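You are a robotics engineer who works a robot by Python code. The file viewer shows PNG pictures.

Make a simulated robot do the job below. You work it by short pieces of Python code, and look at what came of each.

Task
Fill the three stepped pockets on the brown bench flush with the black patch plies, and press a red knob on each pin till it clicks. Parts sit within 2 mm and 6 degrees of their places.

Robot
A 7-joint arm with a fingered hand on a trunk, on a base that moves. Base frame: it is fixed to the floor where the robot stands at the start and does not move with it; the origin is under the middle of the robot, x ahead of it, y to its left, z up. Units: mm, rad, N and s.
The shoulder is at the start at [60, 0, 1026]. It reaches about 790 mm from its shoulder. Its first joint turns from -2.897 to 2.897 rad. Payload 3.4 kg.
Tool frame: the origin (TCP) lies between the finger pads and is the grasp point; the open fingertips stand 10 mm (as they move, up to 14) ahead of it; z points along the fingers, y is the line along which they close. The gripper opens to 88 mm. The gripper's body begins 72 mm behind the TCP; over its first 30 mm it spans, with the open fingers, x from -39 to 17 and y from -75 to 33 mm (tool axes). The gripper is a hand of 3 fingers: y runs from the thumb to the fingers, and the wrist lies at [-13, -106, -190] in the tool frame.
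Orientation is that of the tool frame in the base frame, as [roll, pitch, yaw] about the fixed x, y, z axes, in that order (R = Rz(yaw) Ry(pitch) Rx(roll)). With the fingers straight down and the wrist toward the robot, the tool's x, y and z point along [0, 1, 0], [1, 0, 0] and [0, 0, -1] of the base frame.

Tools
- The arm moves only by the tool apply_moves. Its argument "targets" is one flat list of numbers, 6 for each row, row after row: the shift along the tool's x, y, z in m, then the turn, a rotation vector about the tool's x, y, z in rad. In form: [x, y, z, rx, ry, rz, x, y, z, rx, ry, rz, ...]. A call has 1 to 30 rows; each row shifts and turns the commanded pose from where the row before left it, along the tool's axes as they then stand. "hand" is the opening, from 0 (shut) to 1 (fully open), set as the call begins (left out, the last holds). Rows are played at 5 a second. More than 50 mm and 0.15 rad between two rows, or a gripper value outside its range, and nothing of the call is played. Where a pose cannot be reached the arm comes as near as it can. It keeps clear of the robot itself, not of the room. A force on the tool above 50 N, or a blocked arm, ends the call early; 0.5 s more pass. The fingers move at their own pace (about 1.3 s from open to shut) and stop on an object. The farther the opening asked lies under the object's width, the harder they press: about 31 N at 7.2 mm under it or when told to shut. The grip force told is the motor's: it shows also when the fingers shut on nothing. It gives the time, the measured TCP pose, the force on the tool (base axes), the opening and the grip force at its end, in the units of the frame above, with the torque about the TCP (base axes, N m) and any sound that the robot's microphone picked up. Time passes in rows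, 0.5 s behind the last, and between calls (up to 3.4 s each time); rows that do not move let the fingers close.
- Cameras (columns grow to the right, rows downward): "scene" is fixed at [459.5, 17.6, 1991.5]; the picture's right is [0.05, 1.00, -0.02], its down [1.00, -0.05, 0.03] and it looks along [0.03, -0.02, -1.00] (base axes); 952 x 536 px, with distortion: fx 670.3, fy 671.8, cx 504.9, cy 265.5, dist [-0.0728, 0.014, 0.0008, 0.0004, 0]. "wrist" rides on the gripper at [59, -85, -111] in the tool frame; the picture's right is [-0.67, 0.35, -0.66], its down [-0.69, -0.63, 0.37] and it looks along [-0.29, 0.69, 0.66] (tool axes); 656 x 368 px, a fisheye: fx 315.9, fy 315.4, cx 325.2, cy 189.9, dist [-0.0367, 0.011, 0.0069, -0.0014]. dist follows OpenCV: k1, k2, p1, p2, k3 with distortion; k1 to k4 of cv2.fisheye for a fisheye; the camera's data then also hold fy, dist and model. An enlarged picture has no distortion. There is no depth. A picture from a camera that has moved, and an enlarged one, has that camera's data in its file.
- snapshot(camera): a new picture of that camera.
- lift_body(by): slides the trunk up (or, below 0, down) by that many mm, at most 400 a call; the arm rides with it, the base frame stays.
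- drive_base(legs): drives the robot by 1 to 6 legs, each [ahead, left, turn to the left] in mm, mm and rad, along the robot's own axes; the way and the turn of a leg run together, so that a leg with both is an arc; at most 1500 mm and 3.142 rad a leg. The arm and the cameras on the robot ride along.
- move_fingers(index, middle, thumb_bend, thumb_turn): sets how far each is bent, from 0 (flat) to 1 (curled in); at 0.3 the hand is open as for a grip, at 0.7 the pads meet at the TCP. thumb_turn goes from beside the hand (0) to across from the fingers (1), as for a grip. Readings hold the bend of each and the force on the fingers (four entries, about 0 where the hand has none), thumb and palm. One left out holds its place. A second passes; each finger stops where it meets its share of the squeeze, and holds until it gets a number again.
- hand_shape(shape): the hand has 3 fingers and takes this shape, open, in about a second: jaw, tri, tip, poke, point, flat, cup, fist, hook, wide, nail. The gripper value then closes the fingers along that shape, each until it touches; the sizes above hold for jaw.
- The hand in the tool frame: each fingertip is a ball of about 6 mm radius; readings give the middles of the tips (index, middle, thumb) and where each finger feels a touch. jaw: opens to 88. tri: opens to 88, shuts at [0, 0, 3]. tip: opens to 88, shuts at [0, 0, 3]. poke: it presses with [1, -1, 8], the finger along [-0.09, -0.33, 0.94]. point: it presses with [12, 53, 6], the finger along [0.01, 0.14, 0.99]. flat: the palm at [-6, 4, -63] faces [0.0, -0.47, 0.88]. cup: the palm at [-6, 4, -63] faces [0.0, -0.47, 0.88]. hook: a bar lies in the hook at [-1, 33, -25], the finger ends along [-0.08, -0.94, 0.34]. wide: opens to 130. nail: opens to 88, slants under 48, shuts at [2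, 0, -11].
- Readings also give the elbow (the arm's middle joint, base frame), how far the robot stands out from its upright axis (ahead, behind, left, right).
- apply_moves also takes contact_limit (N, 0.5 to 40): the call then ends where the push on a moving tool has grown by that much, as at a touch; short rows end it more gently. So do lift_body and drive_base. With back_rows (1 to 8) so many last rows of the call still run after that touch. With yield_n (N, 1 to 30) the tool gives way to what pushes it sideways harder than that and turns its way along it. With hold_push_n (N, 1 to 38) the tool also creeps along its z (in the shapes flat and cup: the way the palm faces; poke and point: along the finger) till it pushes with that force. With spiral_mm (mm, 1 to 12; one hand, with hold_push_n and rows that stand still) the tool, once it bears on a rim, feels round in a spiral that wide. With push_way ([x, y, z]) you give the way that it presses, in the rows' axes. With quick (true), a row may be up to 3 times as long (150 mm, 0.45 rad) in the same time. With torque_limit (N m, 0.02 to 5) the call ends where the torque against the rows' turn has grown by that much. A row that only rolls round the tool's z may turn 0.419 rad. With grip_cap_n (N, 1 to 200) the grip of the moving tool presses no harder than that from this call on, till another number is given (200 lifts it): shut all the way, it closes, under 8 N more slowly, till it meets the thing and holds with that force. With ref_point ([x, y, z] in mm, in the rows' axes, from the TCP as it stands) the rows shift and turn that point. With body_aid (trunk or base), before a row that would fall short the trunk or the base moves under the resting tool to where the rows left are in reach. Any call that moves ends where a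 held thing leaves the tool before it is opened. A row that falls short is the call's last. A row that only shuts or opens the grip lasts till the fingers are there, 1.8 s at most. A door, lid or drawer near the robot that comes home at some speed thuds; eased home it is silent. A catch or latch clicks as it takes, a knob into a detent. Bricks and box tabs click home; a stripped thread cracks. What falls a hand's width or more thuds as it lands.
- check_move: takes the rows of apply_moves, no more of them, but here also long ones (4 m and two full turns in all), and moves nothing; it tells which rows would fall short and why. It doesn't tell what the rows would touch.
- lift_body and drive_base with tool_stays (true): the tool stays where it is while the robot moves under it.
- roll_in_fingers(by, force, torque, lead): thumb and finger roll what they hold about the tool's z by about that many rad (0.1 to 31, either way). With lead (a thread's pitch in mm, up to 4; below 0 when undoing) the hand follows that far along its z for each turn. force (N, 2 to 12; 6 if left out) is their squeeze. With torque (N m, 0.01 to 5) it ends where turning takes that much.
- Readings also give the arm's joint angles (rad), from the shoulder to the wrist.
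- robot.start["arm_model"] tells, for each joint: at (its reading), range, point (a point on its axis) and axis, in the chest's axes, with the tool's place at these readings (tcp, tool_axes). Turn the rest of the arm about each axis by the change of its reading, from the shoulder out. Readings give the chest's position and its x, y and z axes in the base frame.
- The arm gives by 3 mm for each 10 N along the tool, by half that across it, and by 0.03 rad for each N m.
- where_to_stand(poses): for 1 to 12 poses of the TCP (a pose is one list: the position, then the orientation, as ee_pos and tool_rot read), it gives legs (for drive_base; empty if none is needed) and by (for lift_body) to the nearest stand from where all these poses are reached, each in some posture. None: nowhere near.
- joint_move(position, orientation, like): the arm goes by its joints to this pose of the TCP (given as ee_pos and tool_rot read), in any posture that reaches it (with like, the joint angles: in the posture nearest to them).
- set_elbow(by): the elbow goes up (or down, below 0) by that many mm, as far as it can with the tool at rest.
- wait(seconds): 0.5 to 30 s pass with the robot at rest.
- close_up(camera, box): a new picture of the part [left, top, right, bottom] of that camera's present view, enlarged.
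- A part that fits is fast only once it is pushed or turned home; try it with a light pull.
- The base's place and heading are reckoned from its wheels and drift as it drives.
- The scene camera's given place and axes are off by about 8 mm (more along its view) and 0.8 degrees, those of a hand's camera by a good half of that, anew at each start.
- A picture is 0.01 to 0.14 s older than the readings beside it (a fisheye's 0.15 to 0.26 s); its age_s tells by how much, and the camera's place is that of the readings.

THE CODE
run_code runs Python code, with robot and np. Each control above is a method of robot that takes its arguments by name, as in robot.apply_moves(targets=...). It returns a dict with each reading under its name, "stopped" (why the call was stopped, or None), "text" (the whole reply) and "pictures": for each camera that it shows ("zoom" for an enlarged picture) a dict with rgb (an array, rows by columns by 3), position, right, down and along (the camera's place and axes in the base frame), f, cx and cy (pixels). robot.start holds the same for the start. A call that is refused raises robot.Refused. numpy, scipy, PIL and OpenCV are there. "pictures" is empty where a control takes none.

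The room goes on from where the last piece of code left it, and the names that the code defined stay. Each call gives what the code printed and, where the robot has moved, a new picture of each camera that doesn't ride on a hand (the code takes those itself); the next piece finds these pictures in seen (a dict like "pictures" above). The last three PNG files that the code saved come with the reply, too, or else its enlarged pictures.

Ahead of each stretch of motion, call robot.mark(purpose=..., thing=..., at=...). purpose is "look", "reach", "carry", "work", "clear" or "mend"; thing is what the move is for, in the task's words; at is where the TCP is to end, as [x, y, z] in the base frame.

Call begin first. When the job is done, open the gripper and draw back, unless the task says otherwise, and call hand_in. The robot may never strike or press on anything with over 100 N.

Request:
begin()

```text
The code runs in /workdir/runs/start0.
time: 0.0
ee_pos: [289.1, -263.8, 1185.9]
tool_rot: [3.141, 0.0, 1.571]
force: [-0.5, 0.6, 0.2]
moment: [-0.04, -0.01, 0.01]
finger_gap: 87.8
gripper_force: 0.0
shape: jaw
bend: [0.3, 0.3, 0.3, 0.97]
finger forces: [0.0, 0.1, 0.0, 0.1, 0.1, 0.0]
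fingertips: [[5.1, 49.0, 2.5], [-8.8, 49.9, 3.4], [0.2, -49.6, 0.6]]
joint angles: [0.384, -0.161, -0.658, 1.517, 0.459, 1.421, -1.045]
elbow: [36.7, -12.6, 1286.9]
trunk travel left (down, up): [-499.0, 91.0]
robot x, y, heading: [-4.1, -3.4, 0.003]
stands out: [352.0, 245.0, 239.0, 324.0]
chest position: [-1.6, 0.6, 1024.7]
chest axes: [[1.0, 0.0, 0.0008], [0.0, 1.0, -0.0002], [-0.0008, 0.0002, 1.0]]
at 0 s; pictures: scene
```

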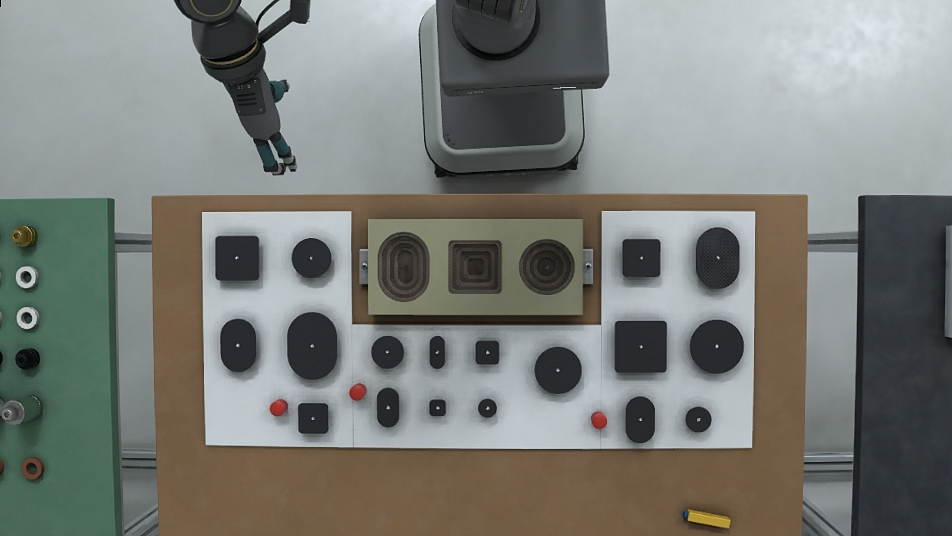

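```python
import numpy as np, cv2, json
from PIL import Image
print(robot.start.keys())
for k,v in robot.start.items():
    if k not in ('pictures',): print(k, v)
print({k:(v if k!='rgb' else v.shape) for k,v in robot.start['pictures']['scene'].items()})
r=robot.close_up(camera='scene', box=[350,200,610,335])
print(r['text'])
z=r['pictures']['zoom']; print({k:(v if k!='rgb' else v.shape) for k,v in z.items()})
```

```text
dict_keys(['stopped', 'text', 'time', 'ee_pos', 'tool_rot', 'force', 'moment', 'finger_gap', 'gripper_force', 'shape', 'bend', 'finger forces', 'fingertips', 'joint angles', 'elbow', 'trunk travel left (down, up)', 'robot x, y, heading', 'stands out', 'chest position', 'chest axes', 'pictures', 'arm_model'])
stopped None
text time: 0.0
ee_pos: [289.1, -263.8, 1185.9]
tool_rot: [3.141, 0.0, 1.571]
force: [-0.5, 0.6, 0.2]
moment: [-0.04, -0.01, 0.01]
finger_gap: 87.8
gripper_force: 0.0
shape: jaw
bend: [0.3, 0.3, 0.3, 0.97]
finger forces: [0.0, 0.1, 0.0, 0.1, 0.1, 0.0]
fingertips: [[5.1, 49.0, 2.5], [-8.8, 49.9, 3.4], [0.2, -49.6, 0.6]]
joint angles: [0.384, -0.161, -0.658, 1.517, 0.459, 1.421, -1.045]
elbow: [36.7, -12.6, 1286.9]
trunk travel left (down, up): [-499.0, 91.0]
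robot x, y, heading: [-4.1, -3.4, 0.003]
stands out: [352.0, 245.0, 239.0, 324.0]
chest position: [-1.6, 0.6, 1024.7]
chest axes: [[1.0, 0.0, 0.0008], [0.0, 1.0, -0.0002], [-0.0008, 0.0002, 1.0]]
time 0.0
ee_pos [289.1, -263.8, 1185.9]
tool_rot [3.141, 0.0, 1.571]
force [-0.5, 0.6, 0.2]
moment [-0.04, -0.01, 0.01]
finger_gap 87.8
gripper_force 0.0
shape jaw
bend [0.3, 0.3, 0.3, 0.97]
finger forces [0.0, 0.1, 0.0, 0.1, 0.1, 0.0]
fingertips [[5.1, 49.0, 2.5], [-8.8, 49.9, 3.4], [0.2, -49.6, 0.6]]
joint angles [0.384, -0.161, -0.658, 1.517, 0.459, 1.421, -1.045]
elbow [36.7, -12.6, 1286.9]
trunk travel left (down, up) [-499.0, 91.0]
robot x, y, heading [-4.1, -3.4, 0.003]
stands out [352.0, 245.0, 239.0, 324.0]
chest position [-1.6, 0.6, 1024.7]
chest axes [[1.0, 0.0, 0.0008], [0.0, 1.0, -0.0002], [-0.0008, 0.0002, 1.0]]
arm_model {'at': [0.38415, -0.16005, -0.65799, 1.51687, 0.45832, 1.42052, -1.0451], 'range': [[-2.86234, 2.86234], [-1.46608, 2.05949], [-2.56563, 2.56563], [0.03491, 2.56563], [-2.86234, 2.86234], [-2.00713, 2.00713], [-3.00197, 3.00197]], 'point': [[60.7, -0.2, -153.2], [60.8, -0.2, 0.3], [49.3, 4.5, 77.4], [39.5, -14.1, 261.7], [81.9, -95.5, 313.0], [184.6, -276.2, 350.7], [226.7, -276.2, 294.7]], 'axis': [[-0.0008, 0.0002, -1.0], [0.3748, 0.9271, -0.0001], [-0.1469, 0.0595, 0.9874], [0.8563, 0.5073, 0.0969], [0.4865, -0.8553, 0.1785], [0.6912, 0.5017, 0.5201], [0.6012, 0.0002, -0.7991]], 'slides': [False, False, False, False, False, False, False], 'tcp': [290.4, -263.4, 160.8], 'tool_axes': [[0.0, 1.0, 0.0002], [1.0, 0.0, -0.0008], [-0.0008, 0.0002, -1.0]]}
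{'position': array([ 459.5,   17.6, 1991.5]), 'right': array([ 0.0538,  0.9983, -0.0234]), 'down': array([ 0.9981, -0.0531,  0.0298]), 'along': array([ 0.0285, -0.0249, -0.9993]), 'f': 670.3, 'cx': 504.9, 'cy': 265.5, 'fy': 671.8, 'dist': array([-0.0728,  0.014 ,  0.0008,  0.0004,  0.    ]), 'model': 'radial', 'age_s': 0.036, 'rgb': (536, 952, 3)}
3.65 times; it has an f, cx and cy of its own
{'position': array([ 459.5,   17.6, 1991.5]), 'right': array([ 0.0538,  0.9983, -0.0234]), 'down': array([ 0.9981, -0.0531,  0.0298]), 'along': array([ 0.0285, -0.0249, -0.9993]), 'f': 2444.8, 'cx': 567.5, 'cy': 261.1, 'age_s': 0.036, 'rgb': (537, 952, 3)}
at 0 s; pictures: 002_zoom.png
```

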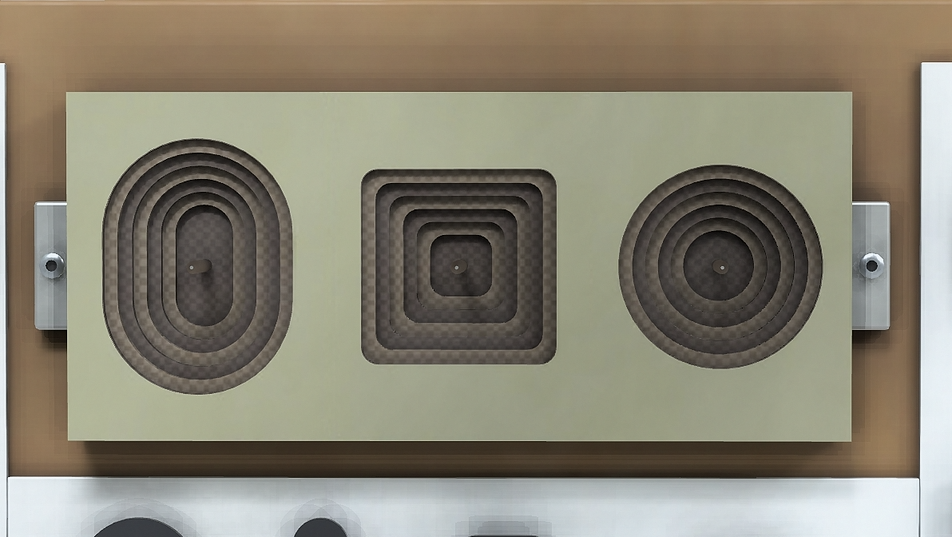

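```python
Z={}
def zoom(name,box,cam='scene',save=True):
    r=robot.close_up(camera=cam, box=box)
    z=r['pictures']['zoom']; Z[name]=z
    if save: Image.fromarray(z['rgb']).save(name+'.png')
    return z
zoom('p_oval',[340,222,498,311]);zoom('p_sq',[420,222,578,311]);zoom('p_right',[600,205,770,301])
```

```text
at 0 s; pictures: p_oval.png, p_sq.png, p_right.png
```

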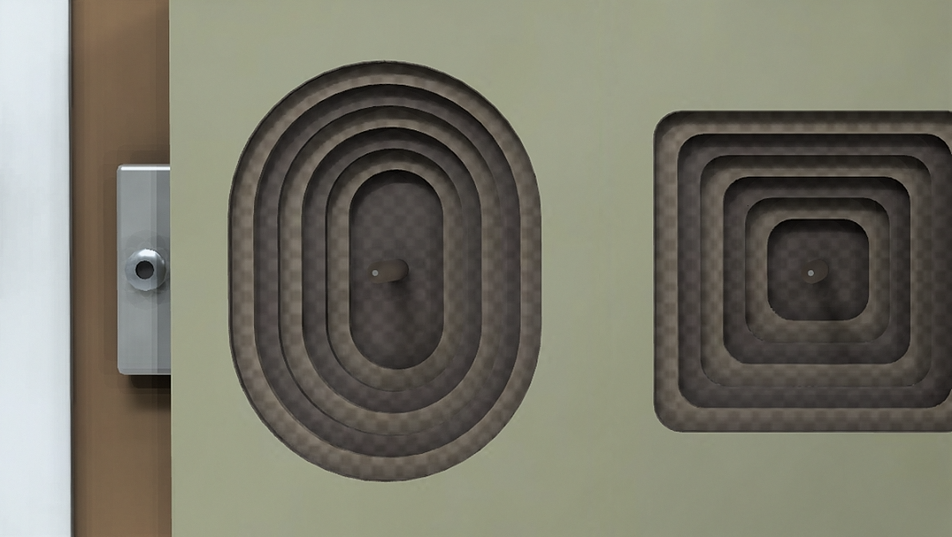

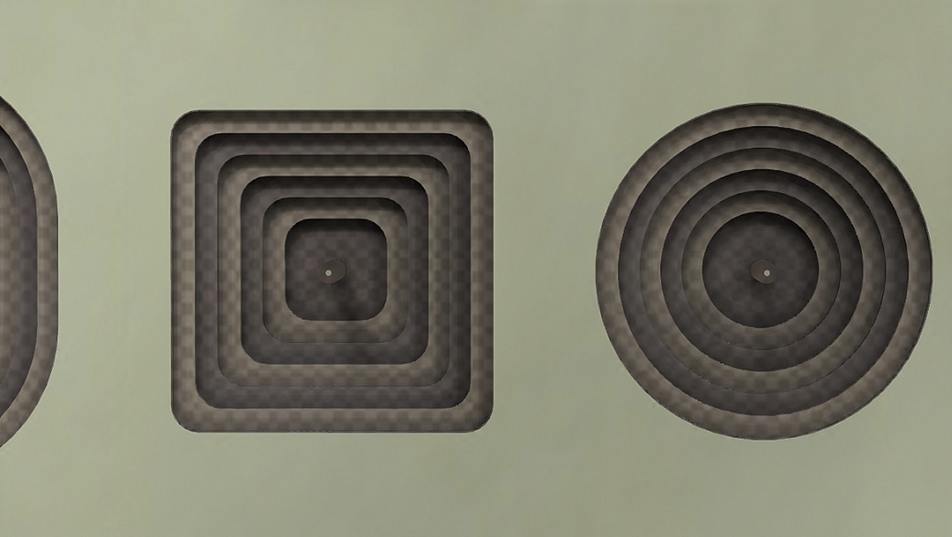

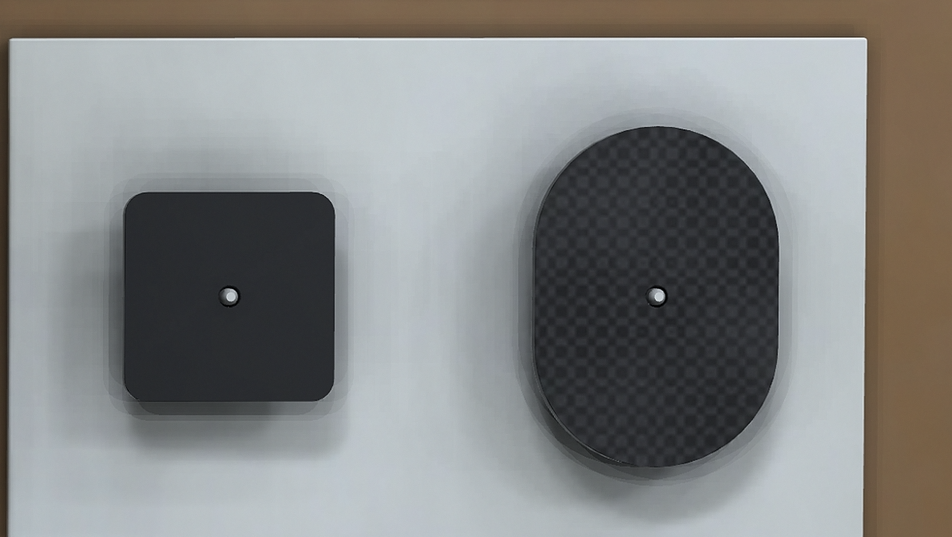

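```python
zoom('l',[190,300,460,452]);zoom('m',[340,310,610,452]);zoom('r',[560,305,800,452])
```

```text
at 0 s; pictures: l.png, m.png, r.png
```

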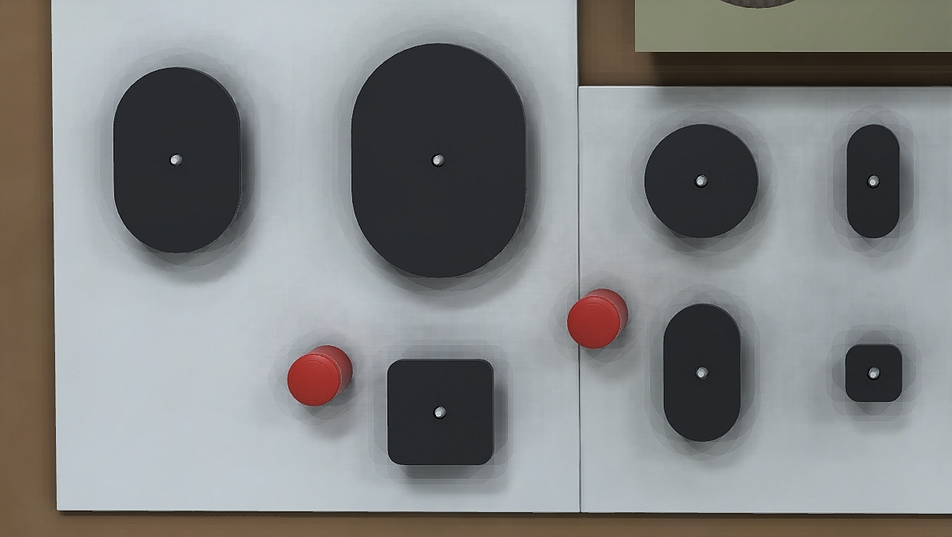

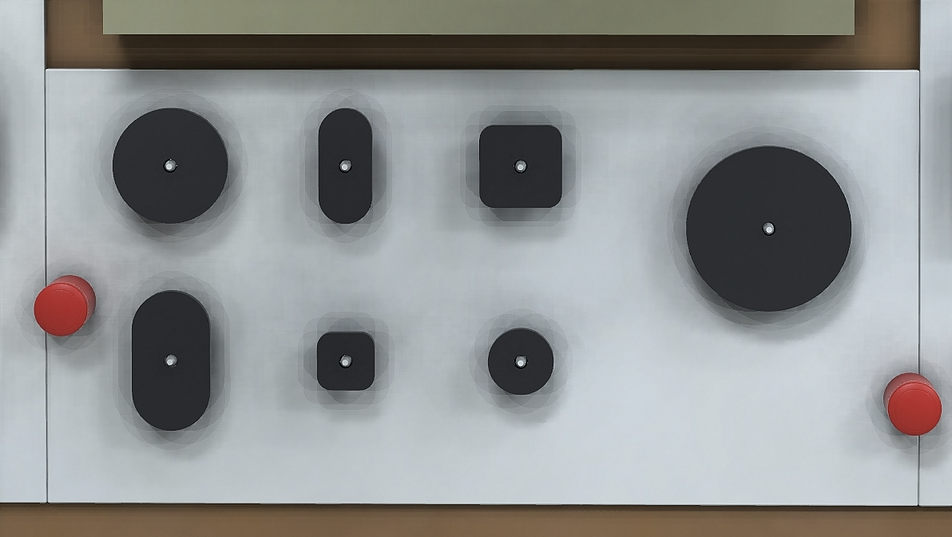

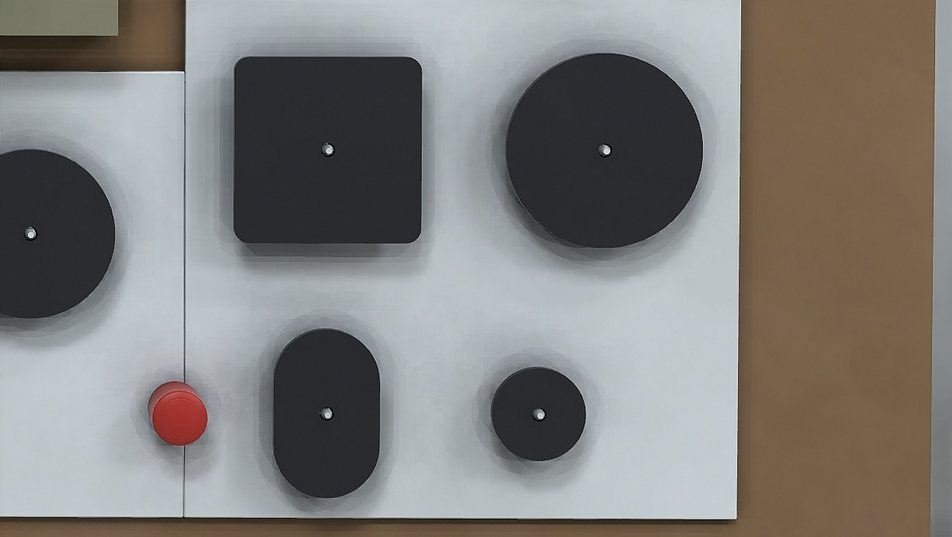

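```python
P={'S5':(237,258),'C4':(311,258),'O4':(238,345),'O6':(312,346),'S3':(313,418),'C3':(387,352),'O1':(437,352),'S2':(487,352),'O2':(388,407),'S1':(437,408),'C1':(487,408),'C5':(558,370),'S4':(641,258),'O5':(717,258),'S6':(641,346),'C6':(717,346),'O3':(640,419),'C2':(698,419),'K1':(278,408),'K2':(358,392),'K3':(599,420)}
tiles=[]
for k,(u,v) in P.items():
    z=zoom('z'+k,[u-79,v-44,u+79,v+45],save=False)
    im=z['rgb'][:,476-268:476+269].astype(float)
    im=np.clip((im/255)**0.5*255*1.3-40,0,255).astype(np.uint8)
    im=cv2.resize(im,(320,320),interpolation=cv2.INTER_AREA).copy()
    cv2.putText(im,k,(5,25),0,0.8,(255,0,0),2)
    tiles.append(im)
while len(tiles)<24: tiles.append(np.zeros_like(tiles[0]))
Image.fromarray(np.vstack([np.hstack(tiles[i*4:i*4+4]) for i in range(3)])).save('t1.png')
Image.fromarray(np.vstack([np.hstack(tiles[i*4:i*4+4]) for i in range(3,6)])).save('t2.png')
w=robot.snapshot(camera='wrist'); print({k:(v if k!='rgb' else v.shape) for k,v in w['pictures']['wrist'].items()})
Image.fromarray(w['pictures']['wrist']['rgb']).save('w.png')
```

```text
{'position': array([ 202.7, -204.6, 1296.8]), 'right': array([ 0.3477, -0.6697,  0.6562]), 'down': array([-0.629 , -0.6857, -0.3665]), 'along': array([ 0.6953, -0.2854, -0.6596]), 'f': 315.9, 'cx': 325.2, 'cy': 189.9, 'fy': 315.4, 'dist': array([-0.0367,  0.011 ,  0.0069, -0.0014]), 'model': 'fisheye', 'age_s': 0.191, 'rgb': (368, 656, 3)}
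at 0 s; pictures: t1.png, t2.png, w.png
```

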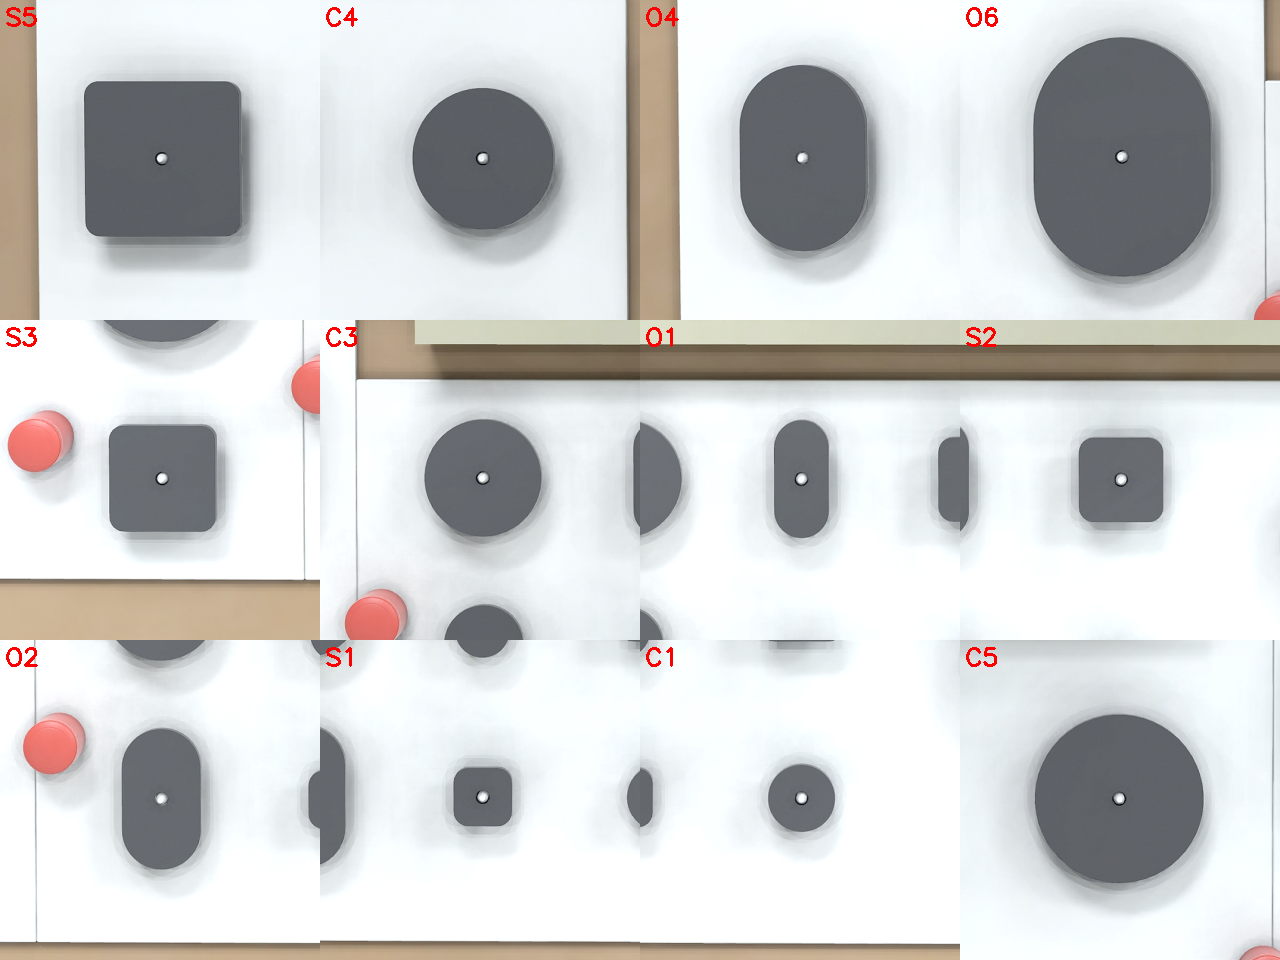

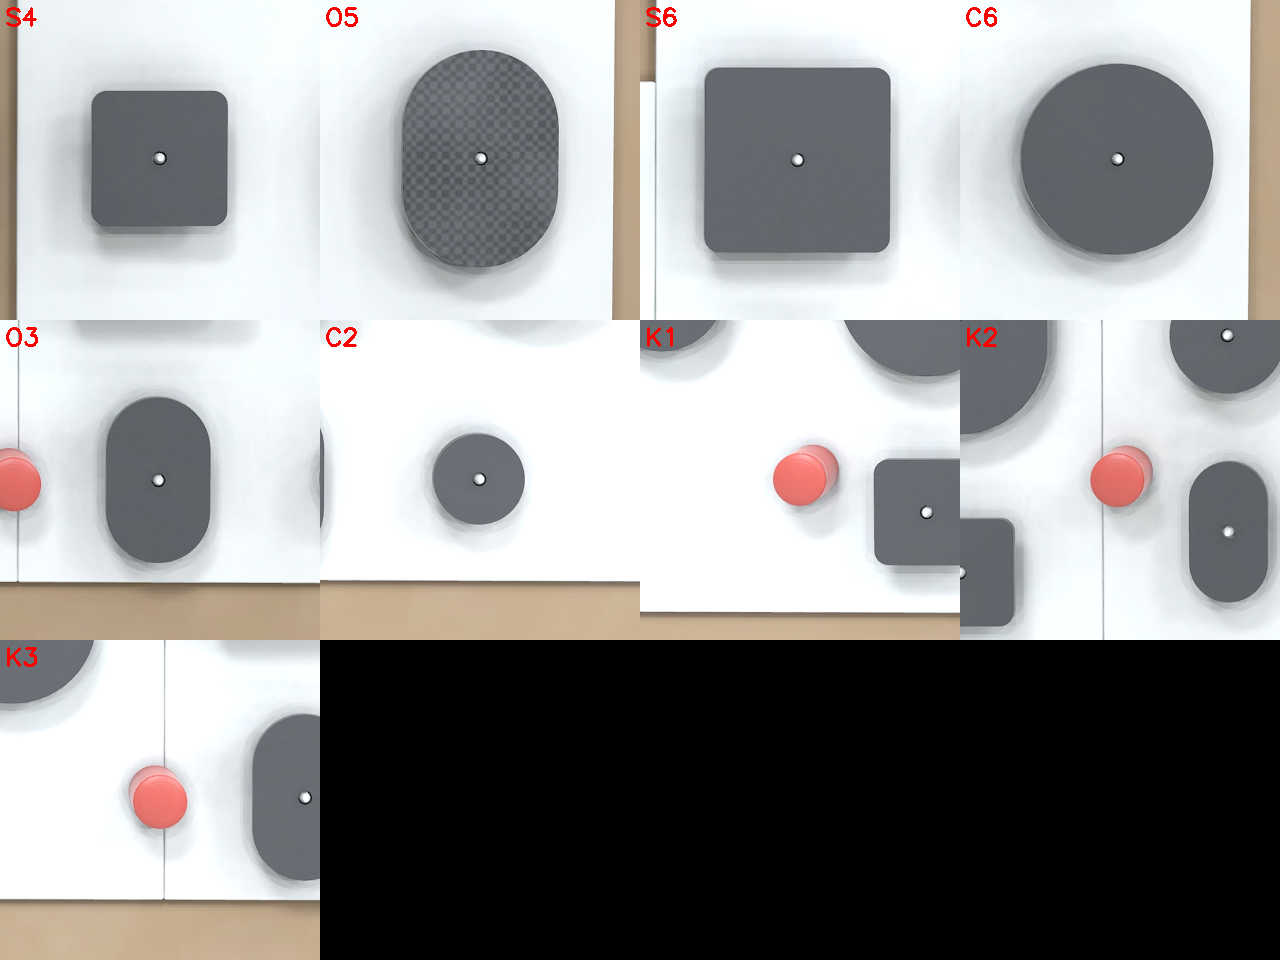

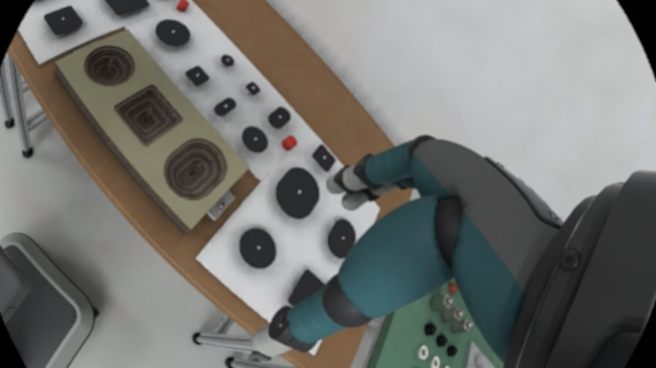

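```python
a=zoom('w0a',[130,120,270,230],'wrist');b=zoom('w0b',[220,130,370,290],'wrist');c=zoom('w0c',[40,0,260,140],'wrist')
for z in (a,b,c): print({k:(v if k!='rgb' else v.shape) for k,v in z.items()})
```

```text
{'position': array([ 202.7, -204.6, 1296.8]), 'right': array([ 0.3477, -0.6697,  0.6562]), 'down': array([-0.629 , -0.6857, -0.3665]), 'along': array([ 0.6953, -0.2854, -0.6596]), 'f': 1167.2, 'cx': 862.3, 'cy': 395.1, 'age_s': 0.191, 'rgb': (656, 656, 3)}
{'position': array([ 202.7, -204.6, 1296.8]), 'right': array([ 0.3477, -0.6697,  0.6562]), 'down': array([-0.629 , -0.6857, -0.3665]), 'along': array([ 0.6953, -0.2854, -0.6596]), 'f': 1201.6, 'cx': 456.2, 'cy': 241.4, 'age_s': 0.191, 'rgb': (656, 656, 3)}
{'position': array([ 202.7, -204.6, 1296.8]), 'right': array([ 0.3477, -0.6697,  0.6562]), 'down': array([-0.629 , -0.6857, -0.3665]), 'along': array([ 0.6953, -0.2854, -0.6596]), 'f': 453.2, 'cx': 751.8, 'cy': 615.3, 'age_s': 0.191, 'rgb': (656, 656, 3)}
at 0 s; pictures: w0a.png, w0b.png, w0c.png
```

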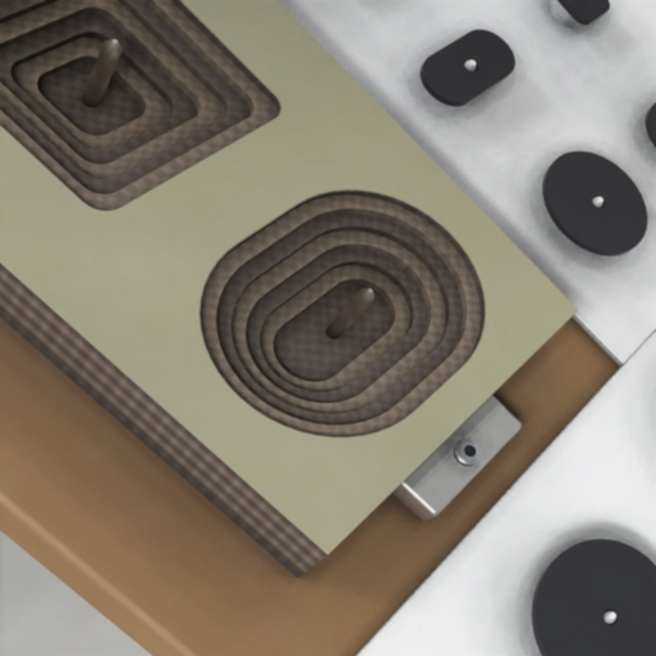

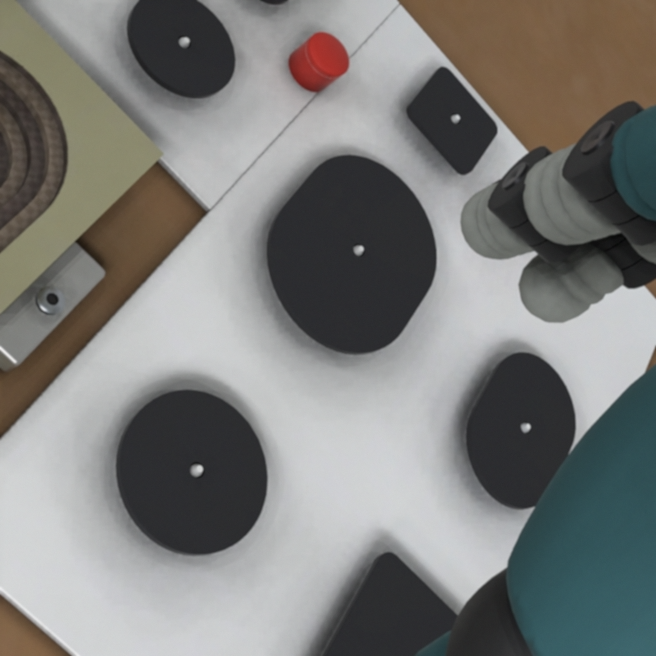

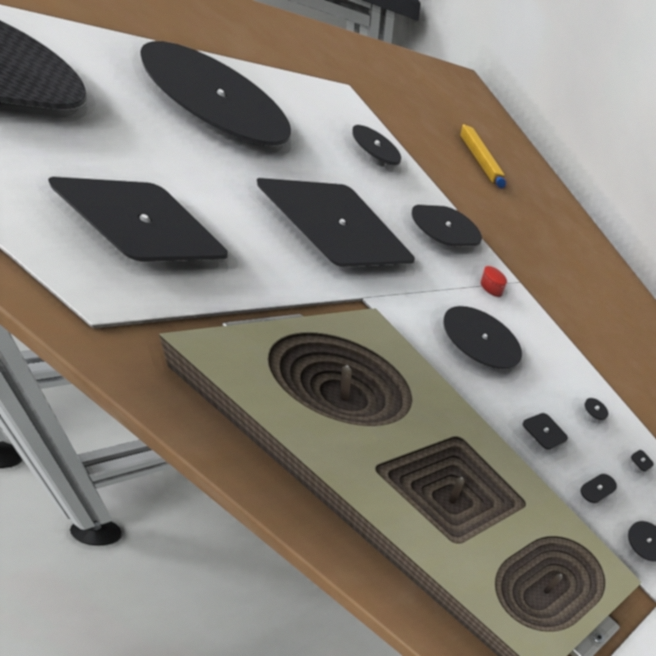

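```python
def ray(z,u,v):
    d=np.array(z['right'])*(u-z['cx'])/z['f']+np.array(z['down'])*(v-z['cy'])/z['f']+np.array(z['along'])
    return np.array(z['position'],float),d/np.linalg.norm(d)
def onz(z,u,v,h):
    o,d=ray(z,u,v); return o+d*(h-o[2])/d[2]
def proj(z,p):
    q=np.array(p,float)-z['position']
    M=np.array([z['right'],z['down'],z['along']]).T
    c=np.linalg.solve(M,q.T).T
    return np.stack([z['cx']+z['f']*c[...,0]/c[...,2], z['cy']+z['f']*c[...,1]/c[...,2]],-1)
def tri(rays):
    A=np.zeros((3,3));b=np.zeros(3)
    for o,d in rays:
        M=np.eye(3)-np.outer(d,d);A+=M;b+=M@o
    p=np.linalg.solve(A,b)
    return p,[np.linalg.norm(np.cross(p-o,d)) for o,d in rays]
def bright(z,u,v,r=12,frac=0.6):
    g=z['rgb'].astype(float).mean(2)
    u=int(round(u));v=int(round(v))
    s=g[v-r:v+r+1,u-r:u+r+1]
    lo=np.median(s);hi=s.max()
    w=np.clip(s-(lo+frac*(hi-lo)),0,None)
    yy,xx=np.mgrid[-r:r+1,-r:r+1]
    return u+(w*xx).sum()/w.sum(), v+(w*yy).sum()/w.sum()
peg={}
for k in P:
    if k[0]=='K':continue
    z=Z['z'+k]; peg[k]=bright(z,478,267,r=18)
np.set_printoptions(precision=1,suppress=True)
W={'O1':('w0a',471,65),'C3':('w0a',598,202),'C4':('w0b',196,470),'O6':('w0b',359,250),'S3':('w0b',455,119),'O4':('w0b',525,428),'S4':('w0c',144,217),'C6':('w0c',220,93),'S6':('w0c',342,222),'C5':('w0c',485,337),'O3':('w0c',448,224),'C2':('w0c',377,143)}
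for k,(n,u,v) in W.items():
    uv=bright(Z[n],u,v,r=7)
    p,e=tri([ray(Z['z'+k],*peg[k]),ray(Z[n],*uv)])
    print(k,p,np.array(e))
zb=zoom('blk',[350,200,610,335],save=False)
for nm,s,w in [('c1',(66,92),('w0a',328,554)),('c2',(68,440),('w0a',576,314)),('c3',(852,92),('w0c',160,335)),('c4',(852,441),('w0c',376,308)),('pinO',(191.5,267.5),('w0a',371,291)),('pinS',(457,267.5),('w0a',114,43)),('pinC',(722,267.5),('w0c',347,367)),('pinObase',(204,266),('w0a',336,331)),('sheet',(7,477),('w0a',622,363))]:
    p,e=tri([ray(zb,*s),ray(Z[w[0]],*w[1:])]);print(nm,p,np.array(e))
```

```text
O1 [ 632.5 -131.3  858.9] [3. 3.]
C3 [ 628.7 -218.1  857.4] [2.1 2.1]
C4 [ 460.9 -344.7  849.5] [0.3 0.3]
O6 [ 612.6 -350.9  855.4] [0.7 0.7]
S3 [ 737.9 -356.5  859.3] [0.8 0.8]
O4 [ 605.3 -484.1  855.8] [0.6 0.6]
S4 [485.8 223.5 864.3] [6.4 6.4]
C6 [642.  344.7 866.3] [6.6 6.6]
S6 [636.4 216.  864.5] [5.9 5.9]
C5 [670.9  73.9 863. ] [4.7 4.7]
O3 [761.6 209.2 865.2] [5.4 5.4]
C2 [765.8 308.5 866.5] [5.9 5.9]
c1 [ 400.2 -238.   855.8] [2. 2.]
c2 [ 562.5 -246.4  859.9] [1.4 1.4]
c3 [416.3 127.4 869. ] [6.1 6.1]
c4 [577.4 119.2 871.1] [5. 5.]
pinO [ 484.2 -179.9  878.1] [2.3 2.3]
pinS [489.3 -57.2 880.6] [3.9 3.9]
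pinC [494.2  63.5 884.2] [5.1 5.1]
pinObase [ 484.5 -180.6  838.9] [2.8 2.8]
sheet [ 581.  -282.2  834.6] [1.8 1.8]
at 0 s; pictures: 034_zoom.png
```

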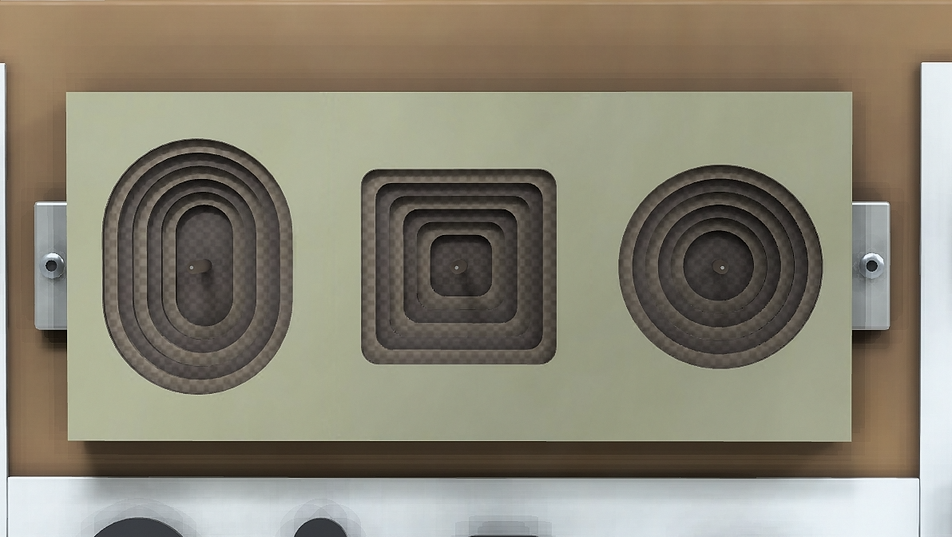

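```python
from scipy.optimize import least_squares
from scipy import ndimage as ndi
def sd_rrect(p,a,b,r):
    q=np.abs(p)-np.array([a-r,b-r])
    return np.linalg.norm(np.maximum(q,0),axis=1)+np.minimum(q.max(1),0)-r
def onz_many(z,uv,h):
    d=np.outer((uv[:,0]-z['cx'])/z['f'],z['right'])+np.outer((uv[:,1]-z['cy'])/z['f'],z['down'])+z['along']
    return z['position']+d*((h-z['position'][2])/d[:,2])[:,None]
def outline(z,u,v,thr=105):
    g=z['rgb'].astype(float).mean(2)
    m=ndi.binary_fill_holes(g<thr)
    lab,n=ndi.label(m); m=lab==lab[int(v),int(u)]
    big=cv2.resize(g,None,fx=3,fy=3,interpolation=cv2.INTER_LINEAR)
    mb=cv2.resize(ndi.binary_dilation(m,iterations=2).astype(np.uint8),None,fx=3,fy=3,interpolation=cv2.INTER_NEAREST)
    mm=ndi.binary_fill_holes((big<thr)&(mb>0)).astype(np.uint8)
    c=max(cv2.findContours(mm,cv2.RETR_EXTERNAL,cv2.CHAIN_APPROX_NONE)[0],key=len)[:,0,:].astype(float)
    return (c+0.5)/3-0.5
fit={}
for k in sorted(P):
    if k[0]=='K':continue
    z=Z['z'+k]
    c=outline(z,*peg[k],thr=85)
    w=onz_many(z,c,855)[:,:2]
    c0=w.mean(0); ext=(w.max(0)-w.min(0))/2
    def res(x):
        R=np.array([[np.cos(x[2]),np.sin(x[2])],[-np.sin(x[2]),np.cos(x[2])]])
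        p=(w-x[:2])@R.T
        if k[0]=='C': return np.linalg.norm(p,axis=1)-x[3]
        if k[0]=='O': return sd_rrect(p,x[3],x[4],x[4])
        return sd_rrect(p,x[3],x[4],x[5])
    s=least_squares(res,[*c0,-0.05,*ext,7],loss='soft_l1',f_scale=0.2)
    fit[k]=s.x
    print(k,s.x[:2],'yaw %.2f'%np.degrees(s.x[2]),2*s.x[3:5],'r %.1f'%s.x[5],'rms %.2f'%np.std(s.fun),'peg',onz(z,*peg[k],859)[:2])
zoom('body',[380,0,680,220]);
```

```text
C1 [734.1 -54. ] yaw -7419.92 [32.3 32.1] r 7.0 rms 0.11 peg [733.4 -53.7]
C2 [772.6 306. ] yaw -315663.16 [44.5 44.6] r 7.0 rms 0.25 peg [771.8 306.1]
C3 [ 629.6 -220.2] yaw 25.03 [56.9 56.8] r 7.0 rms 0.64 peg [ 629.  -219.9]
C4 [ 463.2 -341.8] yaw 32668.97 [71.8 71.8] r 7.0 rms 1.02 peg [ 460.9 -342. ]
C5 [675.2  69.9] yaw 193.38 [81.  80.5] r 7.0 rms 0.82 peg [674.4  70.2]
C6 [649.1 342. ] yaw -306.13 [93.3 93.2] r 7.0 rms 0.71 peg [648.1 342.5]
O1 [ 634.  -134.5] yaw -3.27 [56.6 26.1] r 7.0 rms 0.06 peg [ 633.6 -134.1]
O2 [ 725.2 -225.3] yaw -3.68 [69.1 38.5] r 7.0 rms 0.14 peg [ 724.7 -224.9]
O3 [767.5 205.9] yaw -2.78 [81.3 50.5] r 7.0 rms 0.45 peg [766.7 206. ]
O4 [ 606.  -481.6] yaw -2.01 [93.7 66.1] r 7.0 rms 0.99 peg [ 605. -482.]
O5 [500.  349.8] yaw -4.55 [107.5  74.8] r 7.0 rms 0.85 peg [498.  350.2]
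O6 [ 613.6 -350.2] yaw -2.24 [119.1  89.3] r 7.0 rms 0.85 peg [ 612.1 -350.5]
S1 [ 729.5 -139.6] yaw -2.86 [28.8 28.3] r 7.3 rms 0.11 peg [ 729.2 -139.3]
S2 [638.4 -48.8] yaw -2.89 [40.5 40.2] r 7.3 rms 0.06 peg [638.  -48.5]
S3 [ 738.9 -357.8] yaw -3.11 [52.9 53.4] r 7.4 rms 0.20 peg [ 738.1 -357.3]
S4 [493.3 220.3] yaw -2.84 [68.  64.8] r 8.5 rms 1.05 peg [491.  220.6]
S5 [ 456.3 -472. ] yaw -2.98 [80.8 82.3] r 15.2 rms 1.09 peg [ 453.8 -473.5]
S6 [643.3 212.6] yaw -2.85 [91.2 88.4] r 8.1 rms 0.85 peg [641.4 212.6]
at 0 s; pictures: body.png
```

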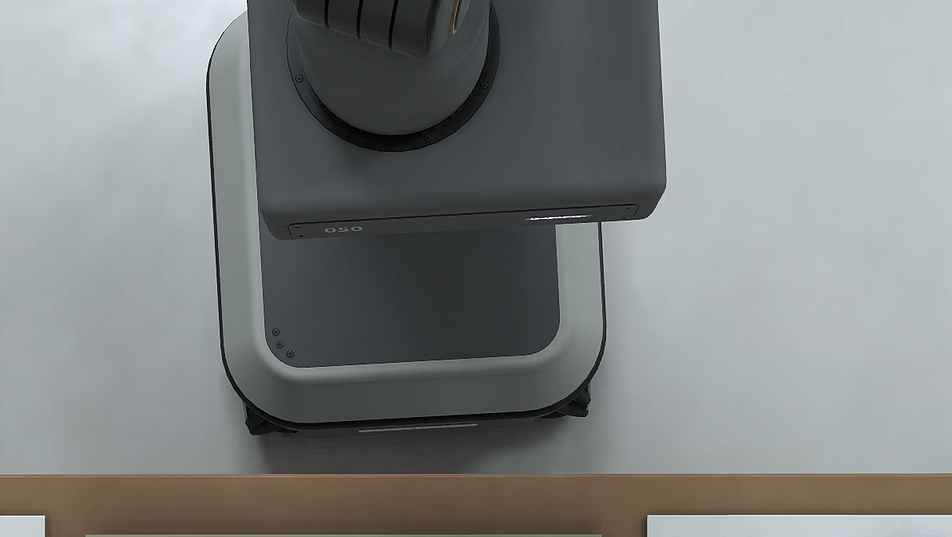

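```python
def shape_pts(kind,a,b,r,n=120):
    # points and normals of a rounded rectangle, half sizes a,b, corner r
    per=[2*(b-r),np.pi*r/2,2*(a-r),np.pi*r/2]*2
    L=sum(per); S=(np.arange(n)+0.5)*L/n; P_=[];N=[]
    cs=[(a-r,b-r),(-(a-r),b-r),(-(a-r),-(b-r)),(a-r,-(b-r))]
    for s in S:
        i=0
        while s>per[i]: s-=per[i];i+=1
        q=i//2
        if i%2==0:
            an=q*np.pi/2; nn=np.array([np.cos(an),np.sin(an)]); t=np.array([-nn[1],nn[0]])
            p=np.array(cs[q-1])+nn*r+t*s
        else:
            an=q*np.pi/2+s/r; nn=np.array([np.cos(an),np.sin(an)]); p=np.array(cs[q])+nn*r
        P_.append(p);N.append(nn)
    return np.array(P_),np.array(N)
def rot2(a): return np.array([[np.cos(a),-np.sin(a)],[np.sin(a),np.cos(a)]])
def edge_pts(z,c,yaw,a,b,r,h,rng=2.5,sign=1,n=160,log=True):
    g=z['rgb'].astype(float).mean(2)
    if log: g=np.log(g+5)
    p,nn=shape_pts('',a,b,r,n); R=rot2(yaw); p=p@R.T+c; nn=nn@R.T
    t=np.arange(-rng,rng+1e-6,0.05)
    W_=p[:,None,:]+t[None,:,None]*nn[:,None,:]
    uv=proj(z,np.concatenate([W_,np.full(W_.shape[:2]+(1,),h)],2).reshape(-1,3))
    v=ndi.map_coordinates(g,[uv[:,1],uv[:,0]],order=1,mode='nearest').reshape(len(p),-1)
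    d=ndi.gaussian_filter1d(v,4,axis=1,order=1)
    d=np.abs(d) if sign==0 else d*sign
    i=d.argmax(1)
    return p+t[i][:,None]*nn, d.max(1)
def fit_shape(z,kind,c,yaw,a,b,r,h,sign=1,rng=2.5):
    x=np.array([*c,yaw,a,b,r],float)
    for it in range(3):
        rr=x[5] if kind=='S' else (x[4] if kind=='O' else x[3])
        bb=x[3] if kind=='C' else x[4]
        w,st=edge_pts(z,x[:2],x[2],x[3],bb,min(rr,x[3],bb)-1e-6,h,rng=rng if it==0 else 1.2,sign=sign)
        def res(y):
            p=(w-y[:2])@rot2(y[2])
            if kind=='C': e=np.linalg.norm(p,axis=1)-y[3]
            elif kind=='O': e=sd_rrect(p,y[3],y[4],y[4])
            else: e=sd_rrect(p,y[3],y[4],y[5])
            return np.r_[e,1e-3*(y-x)]
        s=least_squares(res,x,loss='cauchy',f_scale=0.15);x=s.x
    return x,np.median(np.abs(s.fun))
def dims(k):
    i=int(k[1])-1
    if k[0]=='C': return (16+6*i,)*3
    if k[0]=='S': return (14+6*i,14+6*i,7)
    return (28+6*i,13+6*i,13+6*i)
for k in sorted(P):
    if k[0]=='K':continue
    z=Z['z'+k]
    x,e=fit_shape(z,k[0],onz(z,*peg[k],859)[:2],-0.05,*dims(k),855)
    fit[k]=x
    print(k,x[:2],'yaw %.2f'%np.degrees(x[2]),2*x[3:5],'r %.1f'%x[5],'e %.2f'%e,'peg',onz(z,*peg[k],859)[:2])
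zoom('pO',[325,222,483,311],save=False);zoom('pS',[396,222,554,311],save=False);zoom('pC',[468,222,626,311],save=False)
pk={}
for kind,c in [('O',(484,-180)),('S',(490,-60)),('C',(496,62))]:
    z=Z['p'+kind]
    tip=bright(z,478,272,r=40,frac=0.8); c=onz(z,*tip,880)[:2]; print(kind,'tip',tip,c)
    pk[kind]=[tip]
    for i in range(6,0,-1):
        a,b,r=dims(kind+str(i)); h=862-4*(6-i)
        x,e=fit_shape(z,kind,c,-0.05,a+1,b+1,r+1,h,sign=0 if i<6 else 1,rng=2.0)
        print('  ',i,x[:2],'yaw %.2f'%np.degrees(x[2]),2*x[3:5],'r %.1f'%x[5],'e %.2f'%e)
```

```text
C1 [734.2 -54. ] yaw -4.47 [32.3 32. ] r 16.0 e 0.04 peg [733.4 -53.7]
C2 [772.7 306.3] yaw -5.65 [44.3 44. ] r 22.0 e 0.05 peg [771.8 306.1]
C3 [ 629.5 -220.3] yaw 6.54 [56.6 56. ] r 28.0 e 0.05 peg [ 629.  -219.9]
C4 [ 461.3 -342.7] yaw 3.55 [68.8 68. ] r 34.0 e 0.05 peg [ 460.9 -342. ]
C5 [675.   70.1] yaw 3.34 [80.5 80. ] r 40.0 e 0.06 peg [674.4  70.2]
C6 [648.8 342.8] yaw -12.14 [92.2 92. ] r 46.0 e 0.10 peg [648.1 342.5]
O1 [ 634.  -134.5] yaw -3.21 [56.6 26.2] r 13.0 e 0.05 peg [ 633.6 -134.1]
O2 [ 725.4 -225.5] yaw -3.28 [68.7 38.5] r 19.0 e 0.05 peg [ 724.7 -224.9]
O3 [767.6 206.1] yaw -2.98 [80.6 50.1] r 25.0 e 0.05 peg [766.7 206. ]
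O4 [ 605.7 -482.4] yaw -3.53 [93.3 64.3] r 31.0 e 0.10 peg [ 605. -482.]
O5 [498.4 350.6] yaw -2.83 [104.2  74. ] r 37.0 e 0.05 peg [498.  350.2]
O6 [ 612.7 -351.2] yaw -3.50 [117.4  87.2] r 43.0 e 0.05 peg [ 612.1 -350.5]
S1 [ 729.8 -139.7] yaw -3.09 [28.3 28.3] r 7.2 e 0.01 peg [ 729.2 -139.3]
S2 [638.4 -48.8] yaw -2.97 [40.4 40.3] r 7.1 e 0.01 peg [638.  -48.5]
S3 [ 739.  -358.2] yaw -3.07 [52.8 52.8] r 7.3 e 0.05 peg [ 738.1 -357.3]
S4 [491.5 220.7] yaw -3.00 [64.3 64.2] r 7.1 e 0.04 peg [491.  220.6]
S5 [ 454.3 -473.9] yaw -3.14 [76.8 78.4] r 7.3 e 0.04 peg [ 453.8 -473.5]
S6 [642.  212.7] yaw -2.97 [88.7 88.3] r 7.3 e 0.04 peg [641.4 212.6]
O tip (np.float64(459.7824427480916), np.float64(269.19847328244276)) [ 483.8 -183.4]
   6 [ 485.2 -182.4] yaw -3.25 [118.6  88.7] r 44.0 e 0.05
   5 [ 485.  -182.5] yaw -3.17 [105.9  75.9] r 38.0 e 0.05
   4 [ 485.1 -182.5] yaw -3.13 [94.  63.8] r 32.0 e 0.04
   3 [ 485.1 -182.5] yaw -3.14 [81.7 51.6] r 26.0 e 0.01
   2 [ 485.1 -182.6] yaw -3.14 [69.7 39.4] r 20.0 e 0.04
   1 [ 485.1 -182.6] yaw -3.15 [57.5 27.3] r 14.0 e 0.00
S tip (np.float64(472.75757575757575), np.float64(272.43801652892563)) [491.3 -60.9]
   6 [491.6 -61.1] yaw -3.04 [90.5 90.6] r 8.3 e 0.01
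   5 [491.5 -61.2] yaw -3.02 [77.6 77.7] r 7.6 e 0.01
   4 [491.6 -61.2] yaw -3.09 [65.7 65.7] r 7.8 e 0.01
   3 [491.6 -61.2] yaw -3.12 [53.3 53.5] r 7.7 e 0.00
   2 [491.6 -61.3] yaw -3.06 [41.4 41.5] r 7.8 e 0.00
   1 [491.6 -61.3] yaw -3.13 [29.1 29.2] r 7.7 e 0.00
C tip (np.float64(477.28913912095896), np.float64(272.7490010897203)) [497.8  60. ]
   6 [498.   59.7] yaw -8.48 [94.3 94. ] r 47.0 e 0.05
   5 [498.   59.8] yaw -8.02 [81.5 82. ] r 41.0 e 0.05
   4 [498.   59.7] yaw 6.42 [69.5 70. ] r 35.0 e 0.03
   3 [498.   59.7] yaw 1.10 [57.3 58. ] r 29.0 e 0.04
   2 [498.1  59.7] yaw -9.10 [45.4 46. ] r 23.0 e 0.04
   1 [498.1  59.6] yaw -5.71 [33.1 34. ] r 17.0 e 0.05
at 0 s; pictures: 036_zoom.png, 037_zoom.png, 038_zoom.png
```

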